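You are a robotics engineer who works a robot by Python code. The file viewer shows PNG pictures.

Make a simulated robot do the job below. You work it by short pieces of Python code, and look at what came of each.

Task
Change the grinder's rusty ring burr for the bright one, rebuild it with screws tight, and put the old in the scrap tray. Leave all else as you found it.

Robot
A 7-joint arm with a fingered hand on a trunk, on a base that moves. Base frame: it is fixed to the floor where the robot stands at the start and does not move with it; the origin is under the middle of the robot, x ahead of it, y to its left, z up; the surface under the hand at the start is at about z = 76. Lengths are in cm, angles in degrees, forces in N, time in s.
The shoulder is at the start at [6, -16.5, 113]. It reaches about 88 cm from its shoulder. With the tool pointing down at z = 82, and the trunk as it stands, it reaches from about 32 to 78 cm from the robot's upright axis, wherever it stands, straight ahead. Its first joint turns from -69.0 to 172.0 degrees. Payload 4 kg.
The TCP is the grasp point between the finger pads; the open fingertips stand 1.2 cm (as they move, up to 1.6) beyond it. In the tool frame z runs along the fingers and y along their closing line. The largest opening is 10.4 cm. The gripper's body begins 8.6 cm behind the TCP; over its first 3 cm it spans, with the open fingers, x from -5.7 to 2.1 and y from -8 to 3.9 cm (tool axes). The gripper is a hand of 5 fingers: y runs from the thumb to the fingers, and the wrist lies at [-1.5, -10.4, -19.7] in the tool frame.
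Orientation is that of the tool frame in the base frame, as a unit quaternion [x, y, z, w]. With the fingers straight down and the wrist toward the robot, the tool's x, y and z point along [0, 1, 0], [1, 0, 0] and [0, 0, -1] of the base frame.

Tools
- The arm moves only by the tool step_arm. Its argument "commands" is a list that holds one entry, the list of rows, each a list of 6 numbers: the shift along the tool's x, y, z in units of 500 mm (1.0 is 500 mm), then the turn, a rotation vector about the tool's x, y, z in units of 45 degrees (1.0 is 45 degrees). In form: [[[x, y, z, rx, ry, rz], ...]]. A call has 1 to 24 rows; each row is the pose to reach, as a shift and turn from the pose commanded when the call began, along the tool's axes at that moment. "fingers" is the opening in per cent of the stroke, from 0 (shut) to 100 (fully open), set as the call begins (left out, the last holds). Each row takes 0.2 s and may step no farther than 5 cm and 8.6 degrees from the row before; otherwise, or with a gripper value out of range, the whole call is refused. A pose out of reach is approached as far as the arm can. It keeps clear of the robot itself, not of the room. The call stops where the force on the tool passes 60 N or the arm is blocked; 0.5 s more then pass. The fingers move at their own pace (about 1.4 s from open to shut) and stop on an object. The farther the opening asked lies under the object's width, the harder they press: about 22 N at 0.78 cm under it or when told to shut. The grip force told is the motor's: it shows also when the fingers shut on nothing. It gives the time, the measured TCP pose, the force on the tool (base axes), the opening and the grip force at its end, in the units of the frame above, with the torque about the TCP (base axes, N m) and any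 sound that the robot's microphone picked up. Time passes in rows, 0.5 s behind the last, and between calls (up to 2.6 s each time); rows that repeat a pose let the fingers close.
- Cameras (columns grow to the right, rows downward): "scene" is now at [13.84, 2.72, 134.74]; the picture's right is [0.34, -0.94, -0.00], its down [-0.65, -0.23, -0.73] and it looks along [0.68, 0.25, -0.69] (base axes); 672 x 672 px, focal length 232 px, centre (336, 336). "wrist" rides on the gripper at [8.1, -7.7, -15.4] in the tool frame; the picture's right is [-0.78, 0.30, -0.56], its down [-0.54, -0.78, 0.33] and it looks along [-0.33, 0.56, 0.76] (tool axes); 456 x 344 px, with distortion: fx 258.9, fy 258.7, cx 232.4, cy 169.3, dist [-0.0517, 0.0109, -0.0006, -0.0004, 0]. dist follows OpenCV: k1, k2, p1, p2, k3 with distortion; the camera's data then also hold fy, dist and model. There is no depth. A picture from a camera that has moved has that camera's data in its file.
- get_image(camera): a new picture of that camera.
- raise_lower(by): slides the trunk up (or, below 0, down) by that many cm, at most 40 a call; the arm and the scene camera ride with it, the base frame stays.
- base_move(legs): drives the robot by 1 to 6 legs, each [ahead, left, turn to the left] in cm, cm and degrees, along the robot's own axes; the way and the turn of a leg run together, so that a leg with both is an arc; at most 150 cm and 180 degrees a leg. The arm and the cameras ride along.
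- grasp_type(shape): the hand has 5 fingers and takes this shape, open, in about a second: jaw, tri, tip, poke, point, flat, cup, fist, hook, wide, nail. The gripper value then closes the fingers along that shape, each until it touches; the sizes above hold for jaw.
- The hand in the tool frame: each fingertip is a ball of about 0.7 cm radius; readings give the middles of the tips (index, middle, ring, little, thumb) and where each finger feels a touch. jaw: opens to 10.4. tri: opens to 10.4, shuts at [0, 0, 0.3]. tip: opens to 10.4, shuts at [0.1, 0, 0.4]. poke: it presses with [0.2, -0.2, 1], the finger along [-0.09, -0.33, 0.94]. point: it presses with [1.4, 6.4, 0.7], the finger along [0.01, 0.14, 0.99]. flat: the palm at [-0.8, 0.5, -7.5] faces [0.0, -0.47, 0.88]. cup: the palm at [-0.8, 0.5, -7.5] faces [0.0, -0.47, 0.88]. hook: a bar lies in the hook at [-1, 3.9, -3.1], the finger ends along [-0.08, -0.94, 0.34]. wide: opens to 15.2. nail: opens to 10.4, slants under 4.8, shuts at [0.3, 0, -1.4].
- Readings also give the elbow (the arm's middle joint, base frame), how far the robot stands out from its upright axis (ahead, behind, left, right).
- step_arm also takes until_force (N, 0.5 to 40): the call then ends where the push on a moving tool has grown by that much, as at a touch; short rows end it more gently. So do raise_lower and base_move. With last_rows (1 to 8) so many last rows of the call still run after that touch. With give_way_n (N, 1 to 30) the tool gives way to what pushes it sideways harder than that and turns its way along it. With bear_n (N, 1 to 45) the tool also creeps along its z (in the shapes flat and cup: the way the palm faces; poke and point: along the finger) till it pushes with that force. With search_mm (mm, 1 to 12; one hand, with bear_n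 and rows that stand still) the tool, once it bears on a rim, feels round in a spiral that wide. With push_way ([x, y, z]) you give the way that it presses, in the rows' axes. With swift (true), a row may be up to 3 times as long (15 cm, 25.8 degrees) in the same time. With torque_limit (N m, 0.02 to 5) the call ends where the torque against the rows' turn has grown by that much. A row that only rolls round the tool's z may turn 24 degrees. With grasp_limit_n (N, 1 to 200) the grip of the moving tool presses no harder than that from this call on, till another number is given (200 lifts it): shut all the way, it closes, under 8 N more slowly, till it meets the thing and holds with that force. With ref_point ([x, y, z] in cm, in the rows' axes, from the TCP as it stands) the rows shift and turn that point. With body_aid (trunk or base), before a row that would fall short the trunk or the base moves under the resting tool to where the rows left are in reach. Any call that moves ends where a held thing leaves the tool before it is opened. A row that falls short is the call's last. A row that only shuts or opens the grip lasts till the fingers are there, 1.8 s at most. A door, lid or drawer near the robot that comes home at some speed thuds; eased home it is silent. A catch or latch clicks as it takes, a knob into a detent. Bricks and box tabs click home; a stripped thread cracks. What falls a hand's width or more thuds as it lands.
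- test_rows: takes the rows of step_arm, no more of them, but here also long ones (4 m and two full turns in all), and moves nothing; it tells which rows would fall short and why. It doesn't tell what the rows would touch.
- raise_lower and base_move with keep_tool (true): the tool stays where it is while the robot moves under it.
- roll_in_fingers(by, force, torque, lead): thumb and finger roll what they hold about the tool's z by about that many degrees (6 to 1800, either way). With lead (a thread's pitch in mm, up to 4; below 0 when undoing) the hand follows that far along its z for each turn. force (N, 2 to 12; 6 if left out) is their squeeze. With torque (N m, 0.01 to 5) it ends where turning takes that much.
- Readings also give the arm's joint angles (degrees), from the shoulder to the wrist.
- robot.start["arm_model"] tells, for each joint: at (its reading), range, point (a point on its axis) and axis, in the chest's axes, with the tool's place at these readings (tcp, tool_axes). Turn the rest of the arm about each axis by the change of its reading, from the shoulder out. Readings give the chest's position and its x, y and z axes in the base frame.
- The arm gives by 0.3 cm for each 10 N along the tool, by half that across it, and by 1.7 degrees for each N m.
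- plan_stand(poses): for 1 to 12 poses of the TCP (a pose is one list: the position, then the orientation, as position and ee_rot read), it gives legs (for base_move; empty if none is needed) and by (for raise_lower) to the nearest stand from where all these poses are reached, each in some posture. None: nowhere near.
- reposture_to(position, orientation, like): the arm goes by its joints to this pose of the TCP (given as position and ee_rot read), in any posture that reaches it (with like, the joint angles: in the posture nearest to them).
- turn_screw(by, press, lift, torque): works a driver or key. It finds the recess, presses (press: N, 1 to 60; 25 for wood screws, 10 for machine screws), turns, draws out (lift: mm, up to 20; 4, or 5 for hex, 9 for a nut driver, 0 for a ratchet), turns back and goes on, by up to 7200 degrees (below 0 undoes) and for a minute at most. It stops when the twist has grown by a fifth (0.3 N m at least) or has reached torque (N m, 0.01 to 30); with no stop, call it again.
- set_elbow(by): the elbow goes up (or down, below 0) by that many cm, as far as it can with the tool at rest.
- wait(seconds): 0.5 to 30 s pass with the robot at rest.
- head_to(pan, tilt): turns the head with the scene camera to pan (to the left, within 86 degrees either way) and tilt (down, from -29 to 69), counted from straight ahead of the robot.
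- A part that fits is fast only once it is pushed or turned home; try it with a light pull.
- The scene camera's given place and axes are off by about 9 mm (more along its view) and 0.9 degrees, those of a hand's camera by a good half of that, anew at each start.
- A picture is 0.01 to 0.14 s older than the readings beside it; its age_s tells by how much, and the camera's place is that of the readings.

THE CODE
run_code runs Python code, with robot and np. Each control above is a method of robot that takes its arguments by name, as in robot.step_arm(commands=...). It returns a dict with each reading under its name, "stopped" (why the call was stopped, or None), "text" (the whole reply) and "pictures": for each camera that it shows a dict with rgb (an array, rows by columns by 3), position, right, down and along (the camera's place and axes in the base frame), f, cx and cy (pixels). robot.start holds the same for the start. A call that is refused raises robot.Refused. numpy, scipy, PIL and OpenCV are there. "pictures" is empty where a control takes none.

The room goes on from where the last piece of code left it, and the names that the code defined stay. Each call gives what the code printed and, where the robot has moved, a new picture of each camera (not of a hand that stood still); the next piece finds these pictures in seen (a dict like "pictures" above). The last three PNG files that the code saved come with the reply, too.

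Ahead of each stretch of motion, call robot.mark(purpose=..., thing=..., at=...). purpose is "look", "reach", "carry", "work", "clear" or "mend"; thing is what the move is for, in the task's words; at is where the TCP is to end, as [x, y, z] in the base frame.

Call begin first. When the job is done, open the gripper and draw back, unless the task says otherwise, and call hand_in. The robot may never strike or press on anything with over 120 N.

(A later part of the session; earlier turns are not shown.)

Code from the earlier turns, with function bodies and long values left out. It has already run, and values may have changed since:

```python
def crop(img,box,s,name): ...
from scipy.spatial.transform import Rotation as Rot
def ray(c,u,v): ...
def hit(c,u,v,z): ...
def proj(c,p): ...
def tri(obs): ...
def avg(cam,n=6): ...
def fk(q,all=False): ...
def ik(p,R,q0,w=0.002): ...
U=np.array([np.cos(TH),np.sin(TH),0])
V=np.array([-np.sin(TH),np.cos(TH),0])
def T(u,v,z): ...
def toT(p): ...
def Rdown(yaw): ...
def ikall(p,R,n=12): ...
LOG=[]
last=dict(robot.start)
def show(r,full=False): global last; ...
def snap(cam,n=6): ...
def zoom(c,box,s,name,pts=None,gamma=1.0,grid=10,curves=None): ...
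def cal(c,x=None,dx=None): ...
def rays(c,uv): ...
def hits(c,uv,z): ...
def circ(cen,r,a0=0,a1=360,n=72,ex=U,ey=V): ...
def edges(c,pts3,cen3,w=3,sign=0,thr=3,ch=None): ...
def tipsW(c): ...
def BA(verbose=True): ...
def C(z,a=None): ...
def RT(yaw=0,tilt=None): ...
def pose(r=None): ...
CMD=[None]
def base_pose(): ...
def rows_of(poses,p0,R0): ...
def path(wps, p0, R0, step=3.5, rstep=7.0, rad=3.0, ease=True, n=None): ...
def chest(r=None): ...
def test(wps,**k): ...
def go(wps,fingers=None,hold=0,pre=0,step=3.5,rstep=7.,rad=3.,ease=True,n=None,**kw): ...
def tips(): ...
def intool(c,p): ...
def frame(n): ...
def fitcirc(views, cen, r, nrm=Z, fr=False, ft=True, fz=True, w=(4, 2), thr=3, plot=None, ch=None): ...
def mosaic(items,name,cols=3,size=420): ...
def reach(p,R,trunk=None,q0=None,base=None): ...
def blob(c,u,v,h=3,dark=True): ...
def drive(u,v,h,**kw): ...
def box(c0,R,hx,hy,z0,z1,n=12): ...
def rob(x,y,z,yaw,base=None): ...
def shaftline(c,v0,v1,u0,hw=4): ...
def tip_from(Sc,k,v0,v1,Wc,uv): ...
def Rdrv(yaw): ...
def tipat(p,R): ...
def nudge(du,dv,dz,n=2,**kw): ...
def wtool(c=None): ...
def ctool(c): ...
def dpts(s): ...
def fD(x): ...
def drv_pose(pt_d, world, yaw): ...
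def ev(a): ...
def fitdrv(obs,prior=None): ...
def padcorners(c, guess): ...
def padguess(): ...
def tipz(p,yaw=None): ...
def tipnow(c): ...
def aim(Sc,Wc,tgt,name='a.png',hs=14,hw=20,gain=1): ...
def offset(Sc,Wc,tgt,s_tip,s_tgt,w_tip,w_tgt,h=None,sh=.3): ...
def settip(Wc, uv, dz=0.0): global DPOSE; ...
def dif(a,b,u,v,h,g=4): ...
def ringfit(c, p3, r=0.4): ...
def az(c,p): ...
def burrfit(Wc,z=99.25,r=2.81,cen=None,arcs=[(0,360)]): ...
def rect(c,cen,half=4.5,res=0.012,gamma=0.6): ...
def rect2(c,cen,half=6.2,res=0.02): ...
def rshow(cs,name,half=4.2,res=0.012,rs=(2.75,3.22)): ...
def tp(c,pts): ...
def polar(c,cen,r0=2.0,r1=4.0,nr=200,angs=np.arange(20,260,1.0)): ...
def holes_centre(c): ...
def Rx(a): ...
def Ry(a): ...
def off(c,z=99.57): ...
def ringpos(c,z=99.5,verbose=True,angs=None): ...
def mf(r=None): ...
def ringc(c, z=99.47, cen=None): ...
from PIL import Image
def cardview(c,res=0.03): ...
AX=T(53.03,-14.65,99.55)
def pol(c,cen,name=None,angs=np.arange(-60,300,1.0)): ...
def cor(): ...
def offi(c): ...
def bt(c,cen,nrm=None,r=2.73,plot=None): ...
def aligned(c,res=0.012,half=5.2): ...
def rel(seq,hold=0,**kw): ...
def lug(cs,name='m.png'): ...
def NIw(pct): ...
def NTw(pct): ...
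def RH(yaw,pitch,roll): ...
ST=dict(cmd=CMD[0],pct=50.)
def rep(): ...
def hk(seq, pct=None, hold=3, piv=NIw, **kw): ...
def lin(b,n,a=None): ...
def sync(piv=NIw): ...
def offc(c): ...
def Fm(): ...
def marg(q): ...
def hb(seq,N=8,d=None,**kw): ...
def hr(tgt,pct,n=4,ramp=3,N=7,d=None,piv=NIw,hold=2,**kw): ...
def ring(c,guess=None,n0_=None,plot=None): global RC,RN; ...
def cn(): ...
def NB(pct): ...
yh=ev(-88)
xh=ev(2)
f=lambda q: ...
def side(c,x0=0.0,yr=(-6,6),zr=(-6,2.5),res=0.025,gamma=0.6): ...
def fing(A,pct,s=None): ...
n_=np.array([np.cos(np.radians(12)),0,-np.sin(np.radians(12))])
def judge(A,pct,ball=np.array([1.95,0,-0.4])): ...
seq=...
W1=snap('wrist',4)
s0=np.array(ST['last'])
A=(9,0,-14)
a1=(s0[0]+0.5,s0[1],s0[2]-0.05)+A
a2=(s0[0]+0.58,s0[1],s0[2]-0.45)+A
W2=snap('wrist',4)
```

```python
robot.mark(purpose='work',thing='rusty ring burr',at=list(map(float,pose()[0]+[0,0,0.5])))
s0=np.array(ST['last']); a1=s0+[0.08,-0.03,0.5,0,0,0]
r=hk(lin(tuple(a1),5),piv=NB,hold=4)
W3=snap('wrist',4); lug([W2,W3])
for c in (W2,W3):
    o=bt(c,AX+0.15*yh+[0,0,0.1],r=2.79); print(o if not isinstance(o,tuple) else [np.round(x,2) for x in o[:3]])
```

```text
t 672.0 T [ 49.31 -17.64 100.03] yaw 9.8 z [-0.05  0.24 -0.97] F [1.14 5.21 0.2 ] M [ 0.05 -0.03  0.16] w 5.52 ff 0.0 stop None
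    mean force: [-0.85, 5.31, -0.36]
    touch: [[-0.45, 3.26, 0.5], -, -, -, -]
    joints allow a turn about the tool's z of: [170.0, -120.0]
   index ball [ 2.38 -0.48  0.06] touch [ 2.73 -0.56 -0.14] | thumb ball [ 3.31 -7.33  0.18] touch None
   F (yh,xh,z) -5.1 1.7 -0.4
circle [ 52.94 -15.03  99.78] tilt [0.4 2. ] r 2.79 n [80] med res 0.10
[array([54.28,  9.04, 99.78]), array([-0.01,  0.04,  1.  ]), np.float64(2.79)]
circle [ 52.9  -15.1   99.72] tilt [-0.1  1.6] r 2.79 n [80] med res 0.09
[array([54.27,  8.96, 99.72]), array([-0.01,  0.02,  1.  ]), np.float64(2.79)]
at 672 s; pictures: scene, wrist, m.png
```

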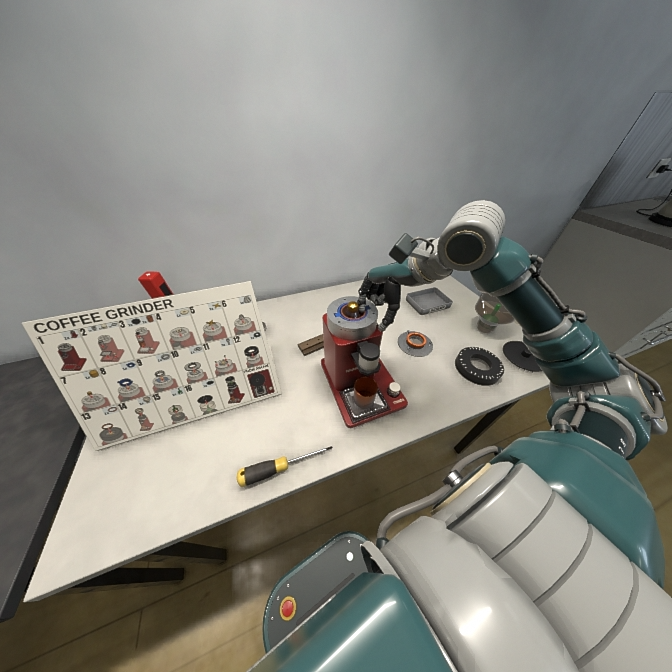

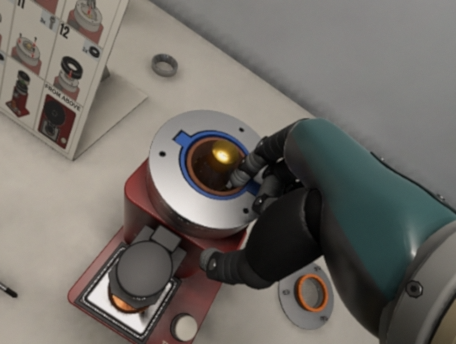

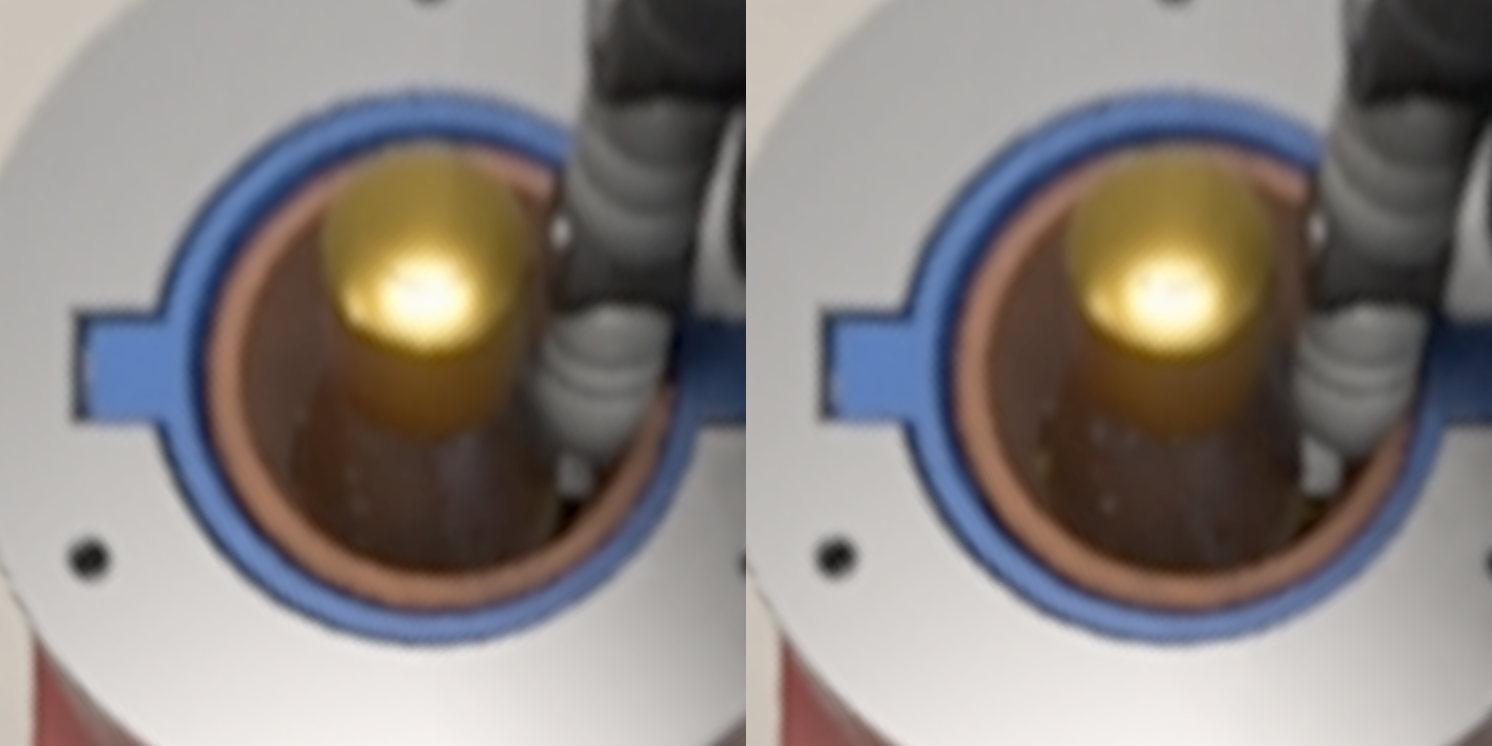

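```python
r=show(robot.wait(seconds=1.5)); print(last['text']); print(Fm()); rep()
```

```text
t 673.5 T [ 49.3  -17.63 100.04] yaw 9.9 z [-0.05  0.24 -0.97] F [ 2.17  4.83 -0.1 ] M [-0.02  0.01  0.19] w 5.47 ff 0.2 stop None
    mean force: [-0.73, 5.89, -0.05]
    touch: [[-0.47, 3.21, 0.36], -, -, -, -]
clock: 673.5
position: [52.11, 5.13, 100.04]
ee_rot: [0.457, 0.881, 0.053, -0.113]
contact_force: [-0.1, 5.3, -0.1]
mean force: [-0.73, 5.89, -0.05]
ft_torque: [-0.02, 0.0, 0.19]
gripper_width: 5.47
finger_force: 0.2
shape: tip
fingertips: [[-0.07, 3.38, 0.39], [-0.81, -0.42, -4.62], [-2.48, -0.78, -5.47], [-3.64, -0.77, -6.27], [-0.05, -3.53, 0.33]]
touch: [[-0.47, 3.21, 0.36], -, -, -, -]
joint angles: [-1.4, 71.8, 33.4, 126.5, 84.9, -88.0, 34.0]
elbow: [35.09, -28.77, 100.21]
trunk travel left (down, up): [-59.2, 31.8]
robot x, y, heading: [0.67, 7.38, 35.0]
stands out: [46.3, 24.0, 24.0, 56.8]
chest position: [1.11, 7.12, 109.65]
chest axes: [[0.8186, 0.5744, -0.0016], [-0.5744, 0.8186, 0.0027], [0.0029, -0.0012, 1.0]]
head pan, tilt: [-29.9, 45.0]
[-5.57  2.05 -0.05]
   index ball [ 2.36 -0.49  0.06] touch [ 2.77 -0.6  -0.01] | thumb ball [ 3.3  -7.33  0.19] touch None
   F (yh,xh,z) -5.6 2.1 -0.1
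at 674 s; pictures: scene, wrist
```

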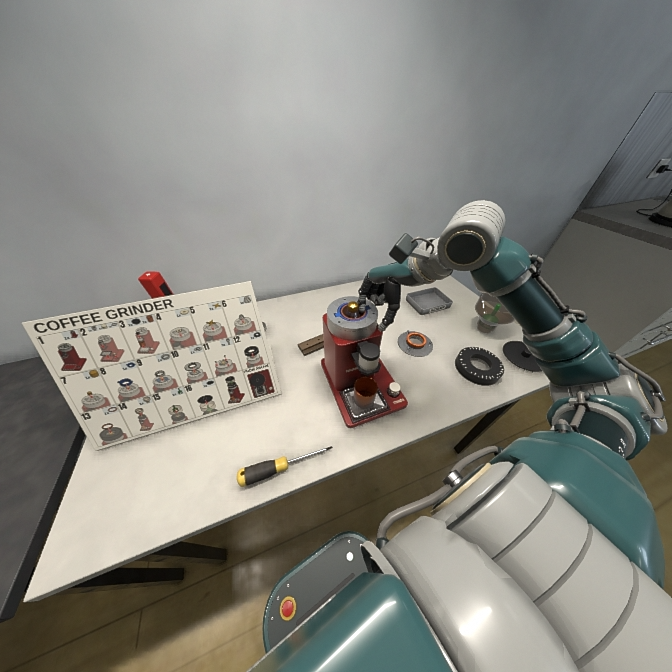

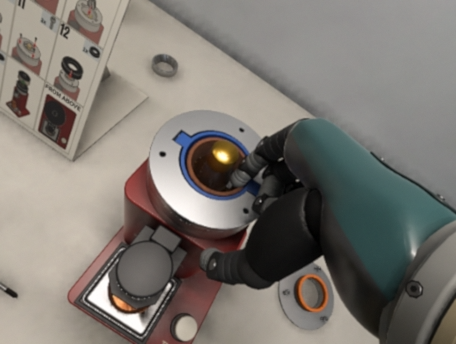

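```python
print(LOG[236]['rd'].keys())
for i,c in enumerate(LOG):
    if c['cam']!='wrist' or c['rd']['shape']!='tip': continue
    rd=c['rd']; p,R=c['tcp'],c['R']; t=np.array(rd['fingertips']); tt=rd.get('touch') or [None]*5
    F=np.array(rd.get('mean force',rd['contact_force']))
    if all(x is None for x in tt): continue
    s=''
    for k in (0,4):
        if tt[k] is not None:
            q=p+R@np.array(tt[k])-AX; s+=' %s r %.2f z %.2f off %s |%.2f|'%('I' if k==0 else 'T',np.hypot(q[0],q[1]),q[2],np.round(np.array(tt[k])-t[k],2),np.linalg.norm(np.array(tt[k])-t[k]))
    print(i,rd['clock'],'w',rd['gripper_width'],'ff',rd['finger_force'],'Fh %.1f Fz %.1f'%(np.hypot(F[0],F[1]),F[2]),s)
```

```text
[-0.02  0.18  0.81] |0.83| T r 2.65 z -0.18 off [ 0.3  -0.34  0.94] |1.04|
143 444.4 w 2.7 ff 9.8 Fh 8.1 Fz 2.8  I r 2.79 z -0.01 off [0.3  0.23 0.78] |0.87| T r 2.50 z 0.06 off [ 0.3  -0.31  0.77] |0.88|
145 449.5 w 2.37 ff 0.1 Fh 0.8 Fz 3.3  T r 2.68 z -0.10 off [ 0.41 -0.14  0.98] |1.07|
146 451.7 w 2.1 ff 0.1 Fh 2.3 Fz 8.6  I r 2.85 z -0.01 off [-0.04  0.07  0.71] |0.71| T r 3.12 z 0.09 off [-0.19 -0.29  0.75] |0.83|
147 453.6 w 2.61 ff 12.4 Fh 4.5 Fz 3.4  I r 2.83 z -0.20 off [0.29 0.33 0.79] |0.90| T r 2.61 z -0.19 off [ 0.38 -0.32  0.84] |0.98|
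148 454.7 w 2.72 ff 7.6 Fh 7.6 Fz 3.9  I r 2.75 z -0.31 off [0.18 0.09 0.84] |0.86| T r 2.52 z -0.35 off [ 0.33 -0.29  0.88] |0.98|
149 456.1 w 2.75 ff 8.3 Fh 9.0 Fz 4.6  I r 2.68 z -0.24 off [0.22 0.27 0.72] |0.80| T r 2.65 z -0.20 off [ 0.2  -0.26  0.94] |1.00|
150 457.4 w 2.73 ff 8.5 Fh 3.8 Fz 5.2  I r 2.62 z -0.25 off [0.24 0.22 0.67] |0.74| T r 2.64 z -0.24 off [ 0.36 -0.27  0.87] |0.98|
151 460.1 w 2.32 ff 5.0 Fh 2.2 Fz 1.4  I r 1.19 z 1.64 off [-0.01 -0.57 -0.04] |0.57| T r 1.12 z 1.67 off [0.28 0.62 0.08] |0.68|
154 463.5 w 2.4 ff 0.2 Fh 0.6 Fz 6.1  I r 3.14 z 0.09 off [0.35 0.29 0.86] |0.97|
155 466.4 w 2.69 ff 5.7 Fh 10.1 Fz 5.8  I r 2.73 z -0.21 off [0.37 0.27 0.82] |0.94| T r 2.57 z -0.08 off [ 0.35 -0.24  0.8 ] |0.91|
156 467.6 w 2.67 ff 6.1 Fh 10.8 Fz 3.1  I r 2.76 z -0.25 off [0.39 0.3  0.85] |0.98| T r 2.73 z -0.02 off [ 0.16 -0.36  0.81] |0.90|
157 469.8 w 2.72 ff 6.2 Fh 7.8 Fz 5.4  I r 2.55 z -0.38 off [0.36 0.15 0.9 ] |0.98| T r 2.61 z -0.21 off [ 0.3  -0.38  0.87] |1.00|
158 472.4 w 2.78 ff 5.6 Fh 14.1 Fz 5.2  I r 2.85 z -0.20 off [0.14 0.32 0.76] |0.84| T r 2.54 z -0.08 off [ 0.31 -0.37  0.8 ] |0.93|
159 473.9 w 2.88 ff 5.6 Fh 1.1 Fz 6.6  I r 2.60 z -0.09 off [0.34 0.12 0.78] |0.86| T r 2.49 z -0.17 off [ 0.16 -0.1   0.85] |0.87|
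161 476.4 w 2.78 ff 6.3 Fh 8.5 Fz 3.8  I r 2.78 z -0.17 off [0.26 0.27 0.78] |0.87| T r 2.59 z -0.04 off [ 0.17 -0.28  0.76] |0.83|
162 477.7 w 2.83 ff 5.6 Fh 0.6 Fz 4.2  I r 2.76 z -0.11 off [0.28 0.41 0.7 ] |0.86| T r 2.67 z -0.14 off [ 0.09 -0.31  0.77] |0.83|
163 479.2 w 2.53 ff 0.0 Fh 1.9 Fz -0.8  T r 2.61 z 0.07 off [ 0.35 -0.33  0.88] |1.00|
166 482.7 w 2.98 ff 0.1 Fh 2.7 Fz 9.2  I r 2.45 z 0.16 off [0.36 0.51 0.34] |0.71| T r 2.65 z -0.13 off [ 0.1  -0.33  0.69] |0.77|
167 484.6 w 3.5 ff 0.0 Fh 5.0 Fz 15.0  I r 2.51 z -0.10 off [0.37 0.29 0.65] |0.80| T r 2.93 z -0.02 off [ 0.4  -0.59  0.58] |0.92|
169 492.9 w 2.79 ff 6.9 Fh 12.3 Fz 3.3  I r 2.74 z -0.11 off [0.31 0.16 0.84] |0.91| T r 2.67 z 0.01 off [ 0.28 -0.36  0.87] |0.98|
170 494.2 w 2.81 ff 2.7 Fh 8.1 Fz 4.2  I r 2.59 z -0.01 off [0.1  0.06 0.78] |0.79| T r 2.54 z 0.06 off [ 0.3  -0.22  0.78] |0.86|
171 495.8 w 2.78 ff 3.1 Fh 7.0 Fz 4.5  I r 2.63 z -0.21 off [0.14 0.18 0.61] |0.65| T r 2.60 z -0.13 off [ 0.33 -0.33  0.79] |0.92|
172 497.2 w 2.77 ff 2.8 Fh 9.3 Fz 5.6  I r 2.80 z -0.07 off [0.14 0.32 0.53] |0.63| T r 2.61 z 0.05 off [ 0.16 -0.4   0.76] |0.87|
173 498.6 w 2.77 ff 2.5 Fh 8.7 Fz 6.4  I r 2.77 z -0.07 off [0.24 0.38 0.53] |0.69| T r 2.73 z -0.05 off [ 0.31 -0.49  0.78] |0.97|
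174 502.0 w 2.92 ff 5.1 Fh 1.7 Fz 17.6  I r 2.83 z -0.20 off [0.33 0.27 0.77] |0.88| T r 2.81 z -0.19 off [ 0.22 -0.57  0.73] |0.95|
175 504.4 w 2.85 ff 4.7 Fh 0.7 Fz -0.8  I r 2.64 z 0.04 off [0.3  0.24 0.89] |0.97| T r 2.79 z 0.02 off [ 0.47 -0.43  0.77] |1.00|
177 506.3 w 2.22 ff 0.8 Fh 0.9 Fz -0.5  T r 1.06 z 1.59 off [ 0.13  0.7  -0.04] |0.71|
181 514.2 w 2.54 ff 2.5 Fh 9.4 Fz 4.4  I r 2.63 z -0.05 off [-0.06  0.13  0.8 ] |0.81| T r 2.67 z -0.10 off [ 0.31 -0.31  0.9 ] |1.00|
182 516.9 w 2.75 ff 2.8 Fh 9.2 Fz 5.6  I r 2.93 z -0.11 off [0.34 0.37 0.67] |0.84| T r 2.71 z -0.01 off [ 0.38 -0.39  0.73] |0.91|
183 518.3 w 2.76 ff 3.5 Fh 12.0 Fz 6.2  I r 2.92 z -0.17 off [0.28 0.35 0.79] |0.91| T r 2.66 z -0.16 off [ 0.28 -0.28  0.9 ] |0.98|
184 519.4 w 2.81 ff 2.8 Fh 4.3 Fz 5.8  I r 2.80 z -0.19 off [0.38 0.25 0.77] |0.89| T r 2.65 z -0.23 off [ 0.31 -0.24  0.78] |0.87|
185 521.6 w 2.84 ff 3.1 Fh 2.4 Fz 6.7  I r 2.77 z -0.13 off [0.25 0.3  0.68] |0.78| T r 2.83 z -0.15 off [ 0.33 -0.48  0.66] |0.88|
192 532.0 w 4.24 ff 0.0 Fh 2.7 Fz 6.2  I r 3.88 z 0.27 off [0.15 0.28 0.76] |0.82| T r 2.54 z 0.15 off [ 0.33 -0.3   0.71] |0.84|
193 533.8 w 3.8 ff 0.1 Fh 1.0 Fz 6.0  I r 3.33 z -0.12 off [0.36 0.27 0.77] |0.89| T r 2.72 z -0.09 off [ 0.13 -0.29  0.83] |0.89|
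194 535.4 w 3.59 ff 6.8 Fh 1.5 Fz 9.3  I r 3.26 z -0.08 off [0.33 0.32 0.73] |0.86| T r 2.59 z -0.18 off [ 0.22 -0.25  0.71] |0.78|
195 536.5 w 3.57 ff 7.1 Fh 0.8 Fz -0.4  I r 3.23 z -0.01 off [0.23 0.42 0.75] |0.89| T r 2.67 z 0.00 off [ 0.27 -0.27  0.84] |0.92|
196 544.2 w 2.48 ff 0.1 Fh 2.0 Fz 0.7  T r 1.06 z 1.63 off [ 0.06  0.62 -0.14] |0.64|
197 544.2 w 2.48 ff 0.1 Fh 2.0 Fz 0.7  T r 1.06 z 1.63 off [ 0.06  0.62 -0.14] |0.64|
198 547.8 w 2.92 ff 0.0 Fh 2.0 Fz 5.0  I r 2.81 z -0.10 off [0.17 0.18 0.64] |0.69| T r 2.32 z 0.12 off [ 0.33 -0.61  0.27] |0.74|
201 554.2 w 5.24 ff 0.0 Fh 1.0 Fz 7.0  I r 2.83 z -0.21 off [0.   0.24 0.75] |0.79| T r 4.65 z -0.04 off [ 0.46 -0.46  0.96] |1.16|
202 556.4 w 5.63 ff 0.1 Fh 5.7 Fz 6.1  I r 2.66 z -0.20 off [-0.26  0.25  0.67] |0.76| T r 4.97 z 0.06 off [ 0.3  -0.55  0.86] |1.06|
203 558.2 w 5.36 ff 0.1 Fh 8.0 Fz 0.5  I r 2.47 z 0.59 off [-0.22  0.18  0.7 ] |0.76|
204 559.5 w 5.2 ff 0.1 Fh 7.4 Fz 0.9  I r 2.36 z 1.23 off [-0.21  0.18  0.76] |0.81|
206 563.9 w 5.17 ff 0.1 Fh 0.4 Fz 5.7  I r 3.42 z 0.08 off [0.24 0.15 0.83] |0.88|
207 565.8 w 5.18 ff 0.1 Fh 0.7 Fz 2.4  I r 2.49 z -0.13 off [-0.16  0.13  0.67] |0.70|
208 569.0 w 5.13 ff 0.0 Fh 0.5 Fz 0.5  I r 3.24 z 0.09 off [0.25 0.22 0.75] |0.82|
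210 574.7 w 5.46 ff 0.0 Fh 2.4 Fz 10.2  I r 3.56 z 0.05 off [0.3  0.33 0.8 ] |0.92|
211 576.4 w 5.14 ff 0.1 Fh 1.9 Fz 3.9  I r 2.46 z -0.13 off [-0.06  0.    0.68] |0.68|
212 578.8 w 3.96 ff 6.5 Fh 2.0 Fz 6.5  I r 2.60 z -0.27 off [-0.03  0.13  0.59] |0.60| T r 2.96 z 0.22 off [-0.37 -0.01  0.8 ] |0.88|
213 580.3 w 3.92 ff 6.9 Fh 1.1 Fz -1.2  I r 2.59 z -0.08 off [-0.22  0.14  0.81] |0.85| T r 3.18 z 0.25 off [-0.51 -0.16  0.92] |1.06|
214 586.3 w 2.24 ff 5.1 Fh 3.6 Fz -0.0  I r 1.20 z 1.79 off [-0.15 -0.43  0.16] |0.48| T r 1.00 z 1.77 off [0.04 0.41 0.46] |0.62|
216 592.2 w 4.96 ff 0.0 Fh 2.2 Fz 2.3  I r 2.58 z -0.15 off [-0.29  0.2   0.67] |0.76|
218 599.3 w 4.99 ff 0.1 Fh 1.4 Fz 7.0  I r 2.63 z -0.20 off [0.   0.02 0.66] |0.66| T r 4.54 z 0.16 off [ 0.3  -0.45  0.95] |1.09|
219 603.2 w 4.88 ff 0.2 Fh 9.6 Fz 0.4  I r 2.43 z 0.59 off [0.22 0.31 0.73] |0.82|
222 614.1 w 5.06 ff 0.1 Fh 3.3 Fz 6.2  I r 2.60 z -0.46 off [0.07 0.27 0.66] |0.72| T r 4.96 z 0.04 off [ 0.28 -0.34  0.98] |1.07|
223 616.0 w 4.92 ff 0.0 Fh 6.6 Fz 7.0  I r 2.46 z -0.40 off [0.17 0.2  0.53] |0.59|
224 619.7 w 4.51 ff 0.0 Fh 7.6 Fz 0.8  I r 2.51 z 0.87 off [0.11 0.39 0.82] |0.91|
225 619.7 w 4.51 ff 0.0 Fh 7.6 Fz 0.8  I r 2.51 z 0.87 off [0.11 0.39 0.82] |0.91|
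227 632.3 w 4.56 ff 0.1 Fh 6.2 Fz 0.2  I r 2.36 z 0.86 off [0.3  0.19 0.78] |0.86|
228 636.8 w 2.32 ff 0.1 Fh 1.0 Fz 0.0  T r 1.19 z 1.66 off [0.27 0.64 0.01] |0.69|
229 640.9 w 2.74 ff 8.0 Fh 6.1 Fz 6.5  I r 2.54 z -0.14 off [0.27 0.07 0.66] |0.72| T r 2.49 z -0.15 off [ 0.46 -0.37  0.94] |1.11|
230 645.4 w 2.65 ff 0.1 Fh 9.0 Fz 0.7  I r 2.44 z 0.98 off [ 0.36 -0.01  0.81] |0.89|
231 647.6 w 2.55 ff 0.0 Fh 7.1 Fz 0.5  I r 2.50 z 0.71 off [0.33 0.13 0.78] |0.86|
232 649.2 w 2.58 ff 0.0 Fh 6.2 Fz 0.8  I r 2.54 z 0.88 off [0.29 0.28 0.78] |0.88| T r 2.71 z 0.39 off [ 0.19 -0.05  0.73] |0.76|
234 657.9 w 5.5 ff 0.0 Fh 3.9 Fz 3.0  I r 1.47 z -0.63 off [0.4  0.05 0.25] |0.47|
235 660.0 w 5.36 ff 0.0 Fh 3.4 Fz 2.1  I r 2.41 z -0.89 off [-0.51  0.17  0.6 ] |0.81|
236 662.5 w 5.56 ff 0.0 Fh 2.2 Fz 0.7  I r 2.55 z -0.24 off [-0.27 -0.21  0.07] |0.35|
241 667.6 w 5.38 ff 0.0 Fh 4.9 Fz 2.7  I r 1.46 z -0.47 off [0.06 0.36 0.71] |0.80|
242 670.1 w 5.49 ff 0.0 Fh 2.9 Fz 1.6  I r 2.69 z -0.45 off [-0.6  -0.22  0.08] |0.64|
243 672.0 w 5.52 ff 0.0 Fh 5.4 Fz -0.4  I r 2.79 z -0.14 off [-0.38 -0.12  0.11] |0.41|
at 674 s; pictures: none, as the robot has not moved
```

```python
def ang(R):
    yaw=np.degrees(np.arctan2(R[1,1],R[0,1]))-25.3; e=Rot.from_matrix(RT(yaw).T@R).as_euler('XYZ',degrees=True); return np.array([yaw,e[0],-e[1]])
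for i in (202,203,204,206,208,210,216,218,219,222,223,224,227,229,230,231,232):
    c=LOG[i]; rd=c['rd']; p,R=c['tcp'],c['R']; tt=rd.get('touch') or [None]*5
    s=''
    for k in (0,4):
        if tt[k] is not None:
            q=p+R@np.array(tt[k])-AX; s+=' %s phi %.0f r %.2f z %.2f'%('I' if k==0 else 'T',np.degrees(np.arctan2(q@V,q@U)),np.hypot(q[0],q[1]),q[2])
    print(i,ang(R).round(0),rd['gripper_width'],s)
print([ (round(c['rd']['gripper_width'],1),c['tips'][0][2],c['tips'][4][2]) for c in LOG[104:140:3] if c['cam']=='wrist'])
W4=snap('wrist',12)
im,o=aligned(W4); print(im.shape,o)
t=((im/255).clip(0,1)**0.7*255).astype(np.uint8)
n=t.shape[0]; c0=n//2
crop=t[c0-120:c0+120,c0-420:c0-120]
Image.fromarray(crop).resize((1200,960),Image.BICUBIC).save('m.png')
prof=im[c0-25:c0+15,:,:].mean(0)
for k in range(c0-385,c0-205,4): print('%.2f'%((c0-k)*0.012),prof[k].round(0), end=' | ')
```

```text
202 [-24.   3.  -0.] 5.63  I phi -29 r 2.66 z -0.20 T phi 152 r 4.97 z 0.06
203 [-24.   3.  -0.] 5.36  I phi -31 r 2.47 z 0.59
204 [-24.   3.  -0.] 5.2  I phi -33 r 2.36 z 1.23
206 [-38.   3.  -0.] 5.17  I phi -34 r 3.42 z 0.08
208 [-38.   4.   0.] 5.13  I phi -34 r 3.24 z 0.09
210 [-38.   3.   0.] 5.46  I phi -34 r 3.56 z 0.05
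216 [-13.   3.   0.] 4.96  I phi -23 r 2.58 z -0.15
218 [ 7.  5. 15.] 4.99  I phi -17 r 2.63 z -0.20 T phi -163 r 4.54 z 0.16
219 [ 7.  5. 15.] 4.88  I phi -15 r 2.43 z 0.59
222 [ 7.  6. 15.] 5.06  I phi -19 r 2.60 z -0.46 T phi -161 r 4.96 z 0.04
223 [ 7.  6. 15.] 4.92  I phi -19 r 2.46 z -0.40
224 [22. -2. 15.] 4.51  I phi -19 r 2.51 z 0.87
227 [16. -4. 15.] 4.56  I phi -18 r 2.36 z 0.86
229 [-57.   3.  20.] 2.74  I phi -78 r 2.54 z -0.14 T phi 141 r 2.49 z -0.15
230 [-58.   4.  21.] 2.65  I phi -80 r 2.44 z 0.98
231 [-42.  -5.  20.] 2.55  I phi -78 r 2.50 z 0.71
232 [-35. -10.  21.] 2.58  I phi -73 r 2.54 z 0.88 T phi -179 r 2.71 z 0.39
[(4.3, 0.41, 0.27), (4.6, 0.39, 0.27), (3.6, 0.34, 0.05), (4.1, 0.39, 0.26), (3.6, 0.4, 0.31), (3.6, 0.3, 0.34), (3.0, 0.41, 0.31), (4.1, 0.25, 0.19)]
(866, 866, 3) [[-0.01 -0.11]
 [-0.05  0.04]]
4.62 [151. 148. 145.] | 4.57 [151. 148. 145.] | 4.52 [151. 148. 145.] | 4.48 [151. 149. 146.] | 4.43 [152. 149. 146.] | 4.38 [153. 150. 146.] | 4.33 [154. 151. 148.] | 4.28 [155. 152. 149.] | 4.24 [154. 151. 150.] | 4.19 [145. 143. 142.] | 4.14 [123. 121. 122.] | 4.09 [89. 89. 93.] | 4.04 [56. 58. 66.] | 4.00 [41. 46. 60.] | 3.95 [46. 56. 78.] | 3.90 [ 58.  72. 105.] | 3.85 [ 64.  84. 127.] | 3.80 [ 64.  89. 140.] | 3.76 [ 63.  91. 149.] | 3.71 [ 61.  92. 154.] | 3.66 [ 59.  92. 156.] | 3.61 [ 60.  92. 158.] | 3.56 [ 60.  92. 158.] | 3.52 [ 60.  93. 159.] | 3.47 [ 59.  94. 159.] | 3.42 [ 60.  94. 159.] | 3.37 [ 60.  94. 160.] | 3.32 [ 60.  94. 160.] | 3.28 [ 60.  94. 160.] | 3.23 [ 60.  94. 160.] | 3.18 [ 60.  94. 160.] | 3.13 [ 60.  94. 160.] | 3.08 [ 60.  94. 159.] | 3.04 [ 60.  94. 159.] | 2.99 [ 61.  94. 158.] | 2.94 [ 61.  94. 158.] | 2.89 [ 62.  94. 156.] | 2.84 [ 62.  93. 152.] | 2.80 [ 59.  87. 142.] | 2.75 [ 49.  74. 123.] | 2.70 [34.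 55. 98.] | 2.65 [21. 36. 72.] | 2.60 [14. 23. 51.] | 2.56 [16. 18. 38.] | 2.51 [28. 22. 35.] |
at 674 s; pictures: m.png
```

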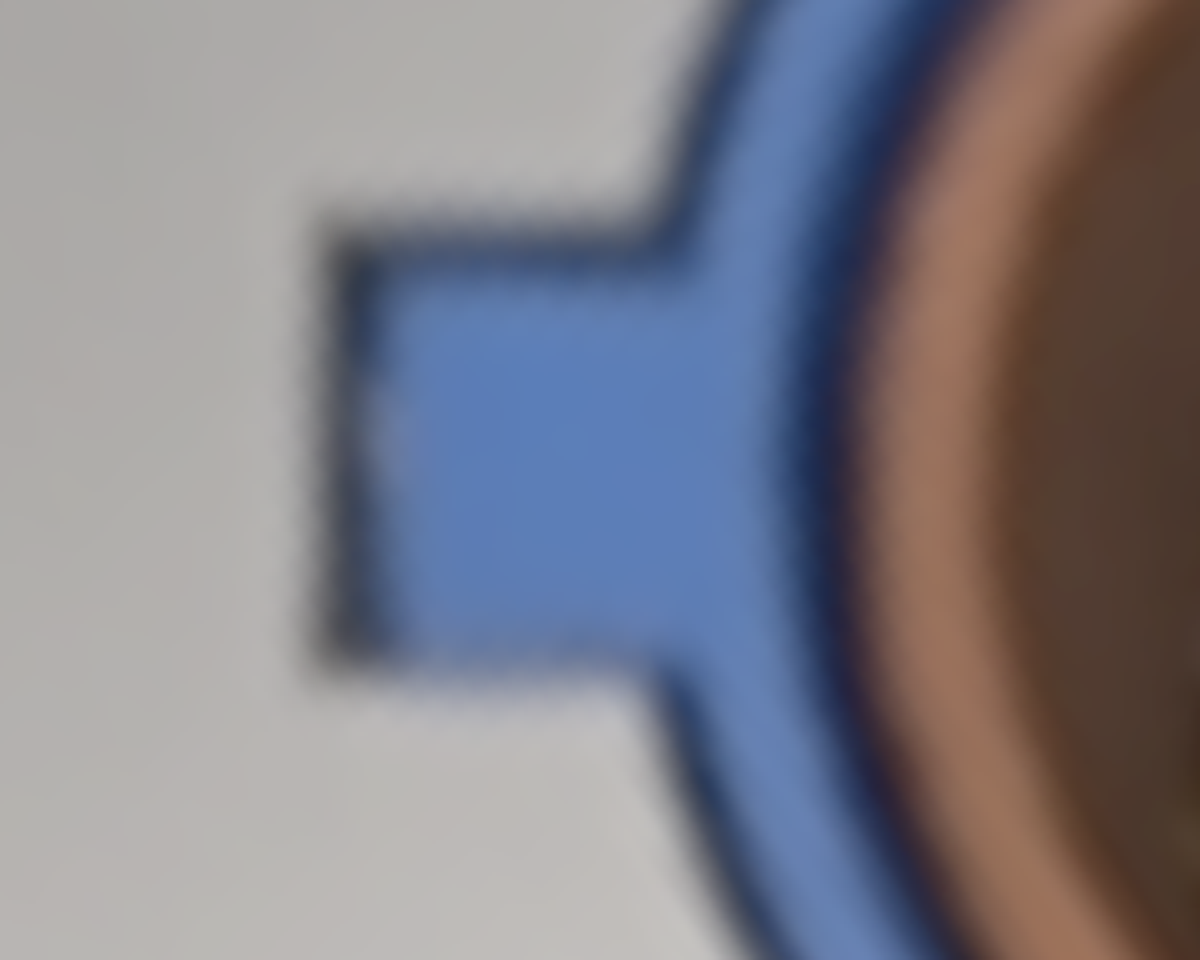

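```python
def npose(yv,xv,z,A,pct=52,piv=NIw,y_=None,x_=None):
    R=RH(*A); return (AX+yv*(yh if y_ is None else y_)+xv*(xh if x_ is None else x_)+[0,0,z]-R@piv(pct),R)
p0,R0=pose()
for A_ in [(105,4,18),(72,4,-22)]:
    w1=(p0+[0,0,3.2]-0.45*yh,R0)
    w2=npose(4.5,0.25,3.0,A_,y_=ev(90),x_=ev(180)); w3=npose(4.5,0.25,0.5,A_,y_=ev(90),x_=ev(180))
    print(A_); print(test([w1,w2,w3]))
```

```text
(105, 4, 18)
18 every row is in reach
fingertips at the last pose, as now bent (base frame): [[52.0, 13.3, 100.8], [53.7, 10.2, 106.2], [54.9, 10.9, 107.5], [55.5, 11.4, 108.5], [56.5, 8.1, 101.4]]
None
(72, 4, -22)
13 every row is in reach
fingertips at the last pose, as now bent (base frame): [[52.5, 13.3, 100.6], [55.6, 10.2, 105.3], [57.5, 10.2, 105.4], [58.8, 10.3, 105.6], [53.5, 6.5, 101.2]]
None
at 674 s; pictures: scene, wrist
```

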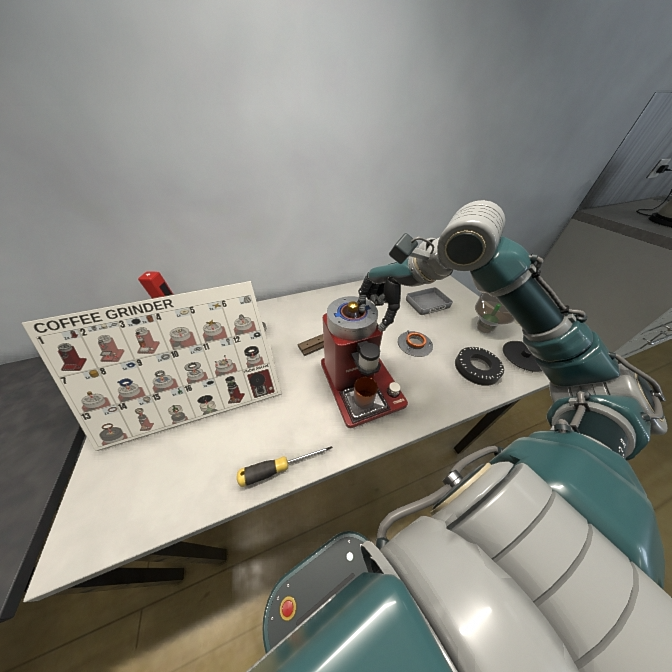

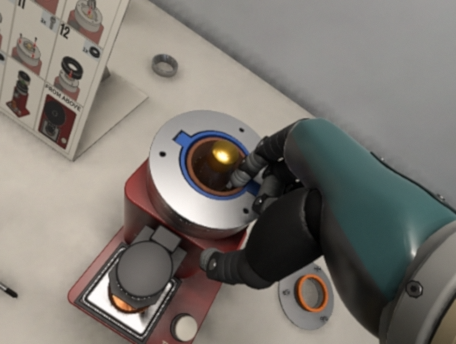

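```python
p0,R0=ST['cmd']; CMD[0]=(p0,R0)
y0=yh.copy(); yh=ev(90); xh=ev(180); A=(108,4,18)
w1=(p0+[0,0,1.0]-0.35*y0,R0); w1b=(p0+[0,0,3.6]-0.2*y0,R0)
w2=npose(4.55,0.2,3.0,A); w3=npose(4.55,0.2,0.45,A)
robot.mark(purpose='reach',thing='burr carrier lug',at=list(map(float,w3[0])))
r=go([w1,w1b,w2,w3],rad=1.0,step=2.0,hold=0)
sync(); rep()
W5=snap('wrist',6); lug([W5])
```

```text
t 677.9 T [ 53.83 -13.2  101.29] yaw 108.2 z [ 0.31  0.03 -0.95] F [ 0.59 -0.17  0.  ] M [ 0.02 -0.03  0.03] w 5.36 ff 0.0 stop None
    joints allow a turn about the tool's z of: [220.0, -120.0]
sync [  4.84   0.22   0.22 108.24   3.87  17.68] [  3.9 -17.7  -0. ]
   index ball [4.69 0.07 1.16] touch None | thumb ball [-1.87 -2.05  1.68] touch None
at 678 s; pictures: scene, wrist, m.png
```

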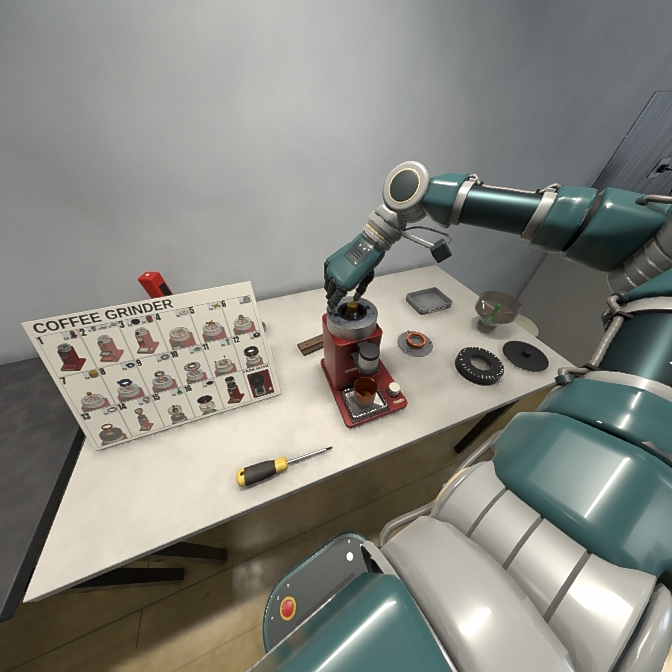

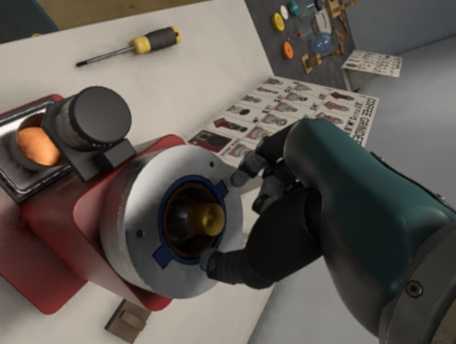

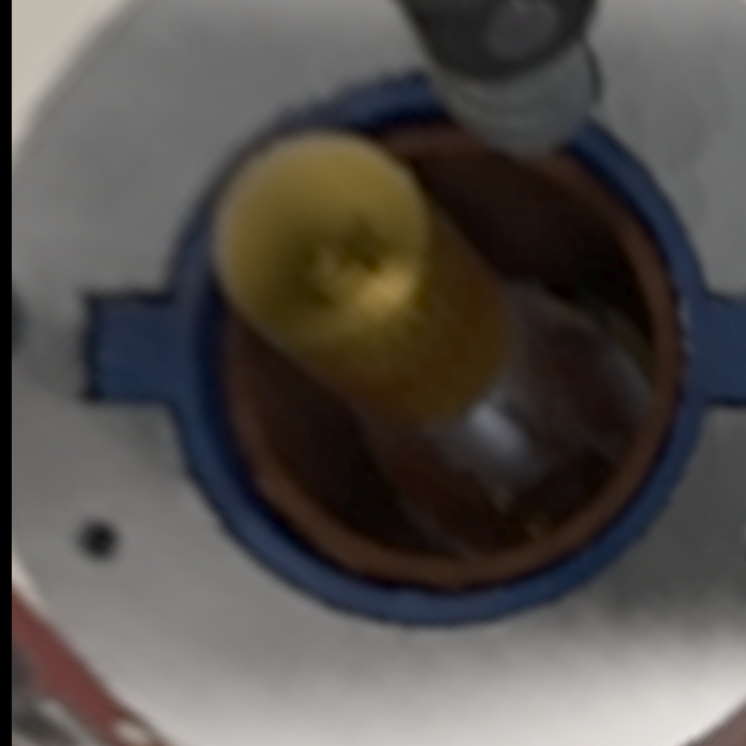

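```python
robot.mark(purpose='work',thing='burr carrier lug',at=list(map(float,npose(3.8,0.2,-0.1,A)[0])))
a1=(4.5,0.15,-0.2)+A; a2=(3.25,0.15,-0.2)+A
r=hb(lin(a1,3)+[a1]*2+lin(a2,12,a=a1),N=7,d=np.array([0,0,-1.]),hold=4)
print(last['text'][-400:])
W6=snap('wrist',6); lug([W5,W6])
```

```text
t 682.6 T [ 53.65 -14.52 100.74] yaw 108.2 z [ 0.32  0.05 -0.95] F [-1.18  8.97  7.2 ] M [ 0.36  0.06 -0.07] w 5.75 ff 0.1 stop None
    mean force: [-3.52, 5.83, 6.33]
    touch: [[0.31, 3.86, 1.13], -, -, -, -]
    joints allow a turn about the tool's z of: [220.0, -120.0]
   index ball [3.64 0.33 0.72] touch [ 3.75  0.51 -0.19] | thumb ball [-3.19 -1.87  1.09] touch None
   F (yh,xh,z) 6.8 0.7 6.3
8.7, 104.0, 138.0, -69.4, -88.9]
elbow: [38.55, -25.64, 119.45]
joints allow a turn about the tool's z of: [220.0, -120.0]
trunk travel left (down, up): [-59.2, 31.8]
robot x, y, heading: [0.67, 7.38, 35.0]
stands out: [49.4, 24.0, 24.0, 56.1]
chest position: [1.04, 7.18, 109.78]
chest axes: [[0.8184, 0.5746, -0.001], [-0.5746, 0.8184, 0.0016], [0.0018, -0.0007, 1.0]]
head pan, tilt: [-29.9, 45.0]
at 683 s; pictures: scene, wrist, m.png
```

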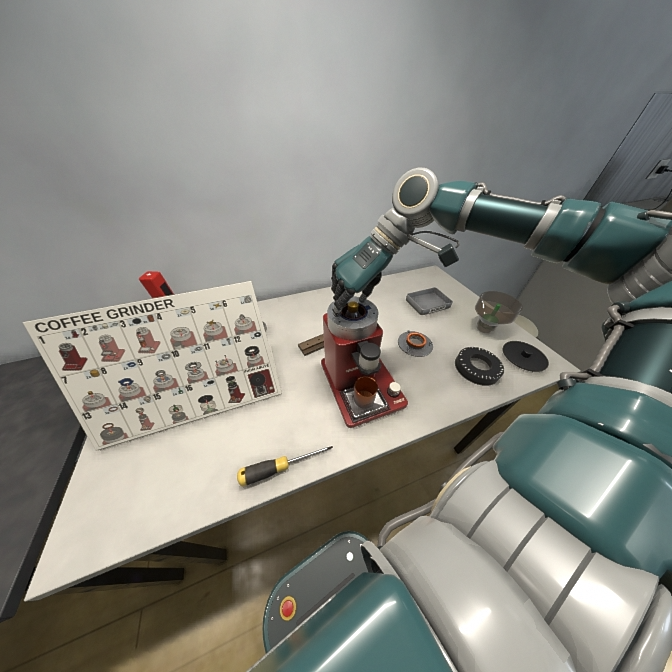

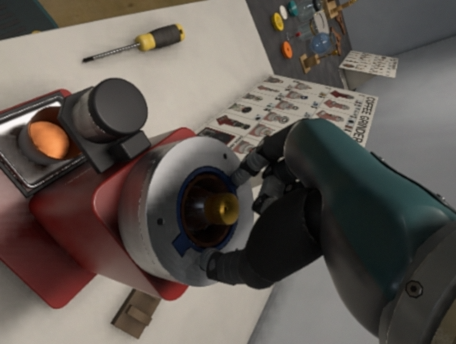

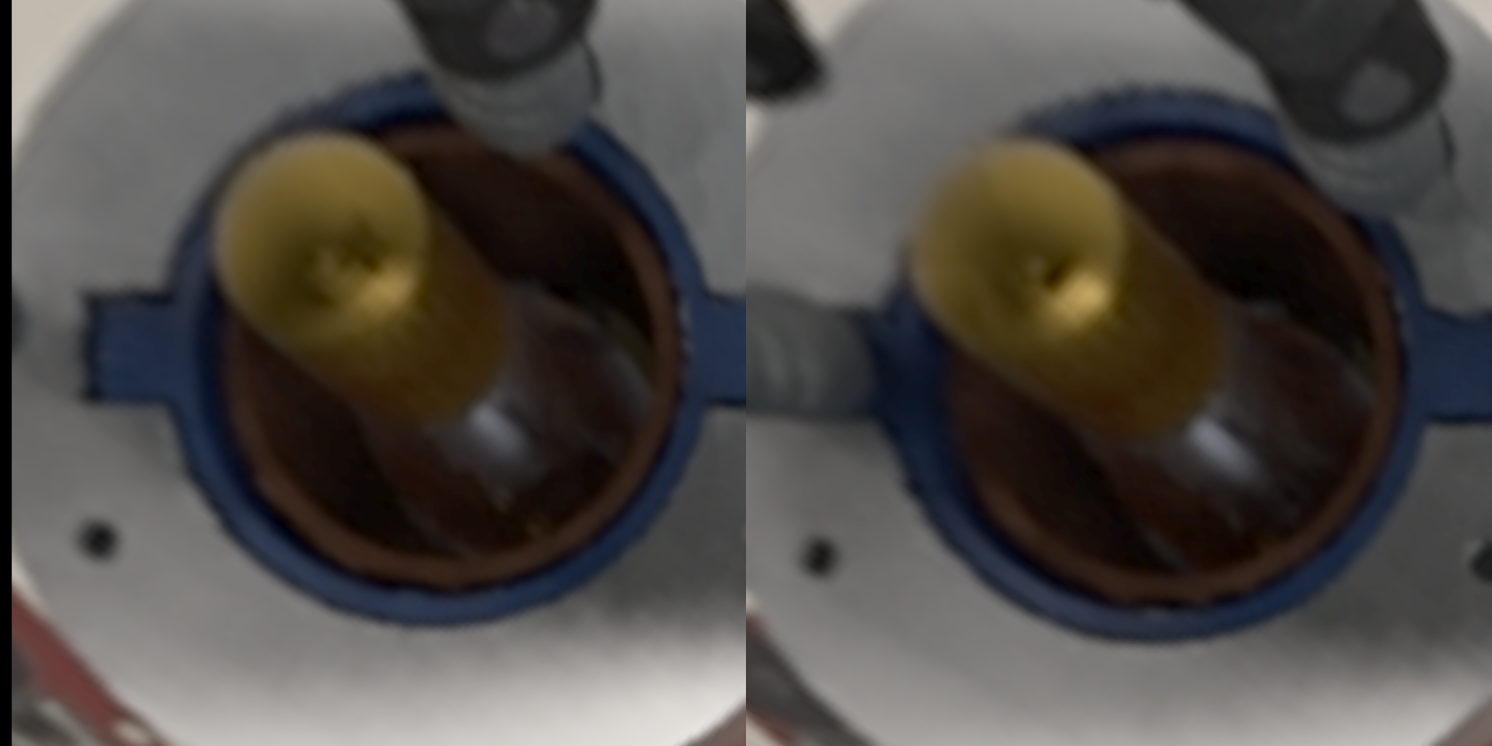

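```python
s0=np.array(ST['last']); a1=s0+[-0.08,0,0.85,0,-2,0]
r=hk(lin(tuple(a1),6),hold=4)
W7=snap('wrist',6); S7=snap('scene',6)
zoom(W7,(140,140,280,300),6,'m.png',gamma=0.55)
```

```text
t 685.1 T [ 53.89 -14.51 101.  ] yaw 107.8 z [ 0.3   0.08 -0.95] F [-1.16 16.26  0.2 ] M [ 0.19  0.03 -0.1 ] w 5.63 ff 0.0 stop None
    mean force: [-6.71, 13.08, -0.19]
    touch: [[0.22, 3.79, 1.15], -, -, -, -]
    joints allow a turn about the tool's z of: [230.0, -120.0]
   index ball [3.67 0.07 1.1 ] touch [3.77 0.15 0.21] | thumb ball [-3.18 -2.08  1.23] touch None
   F (yh,xh,z) 14.7 0.5 -0.2
at 685 s; pictures: scene, wrist, m.png
```

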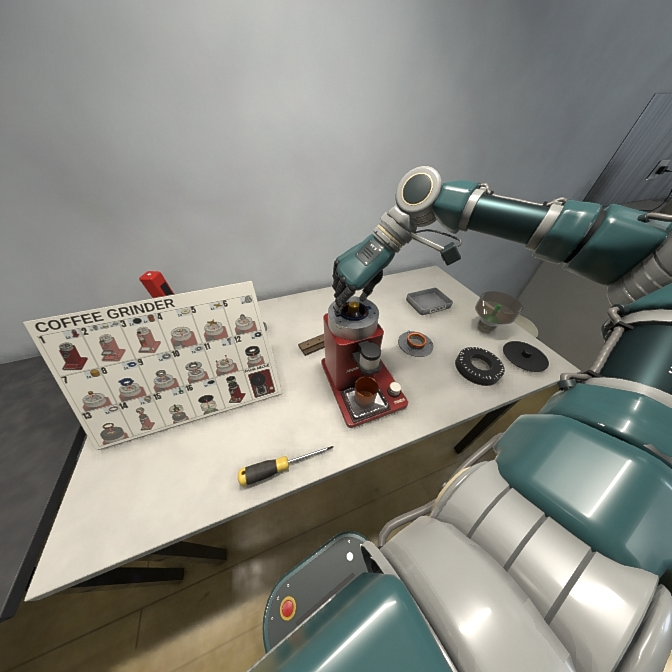

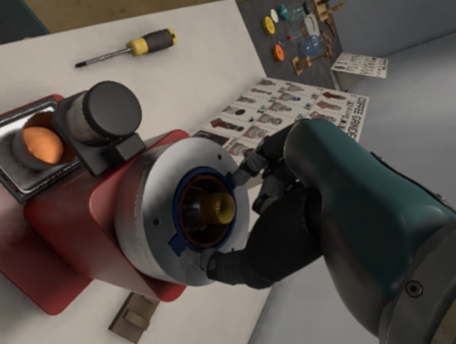

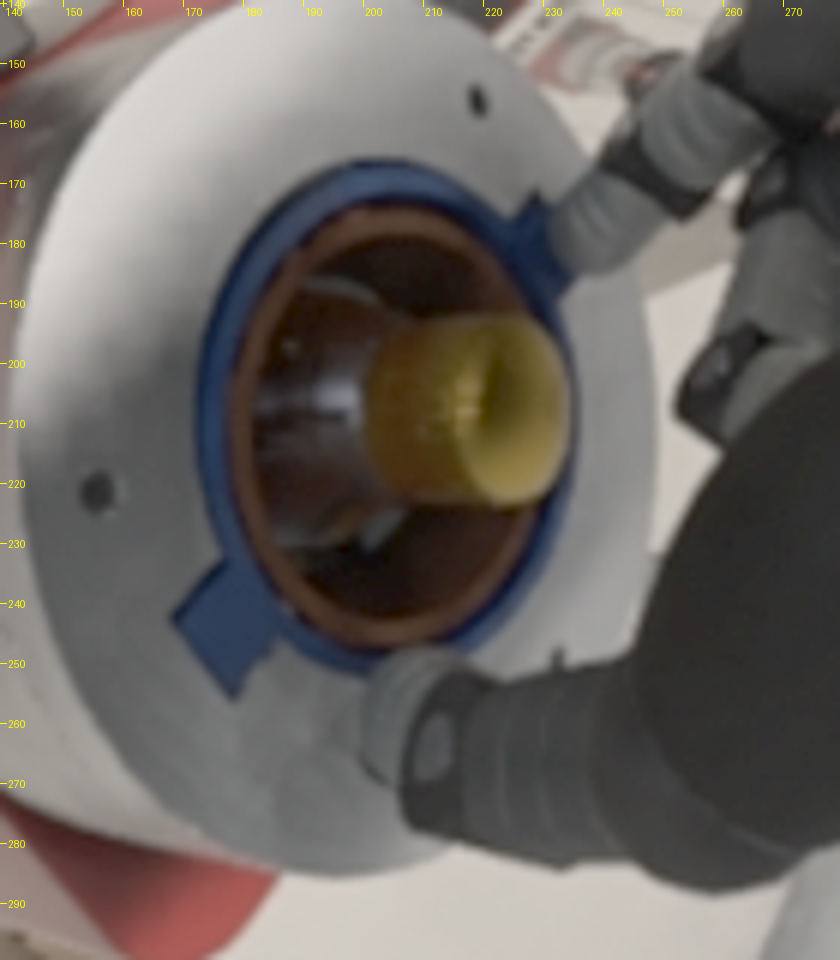

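```python
s0=np.array(ST['last']); a1=s0+[0.27,0.05,0.5,0,-3,0]
r=hk(lin(tuple(a1),5),hold=4)
W8=snap('wrist',6); S8=snap('scene',6)
zoom(W8,(140,140,280,300),6,'m.png',gamma=0.55)
zoom(S8,(315,285,395,345),12,'s.png',gamma=0.7)
```

```text
t 687.4 T [ 53.74 -14.38 101.44] yaw 107.8 z [ 0.29  0.12 -0.95] F [ 0.7 16.7  0.1] M [ 0.22 -0.   -0.15] w 5.44 ff 0.1 stop None
    mean force: [-6.81, 15.03, 1.02]
    touch: [[0.24, 3.72, 1.21], -, -, -, -]
    joints allow a turn about the tool's z of: [230.0, -120.0]
   index ball [3.57 0.21 1.6 ] touch [3.88 0.3  0.75] | thumb ball [-3.04 -1.93  1.51] touch None
   F (yh,xh,z) 16.5 -0.3 1.0
at 687 s; pictures: scene, wrist, m.png, s.png
```

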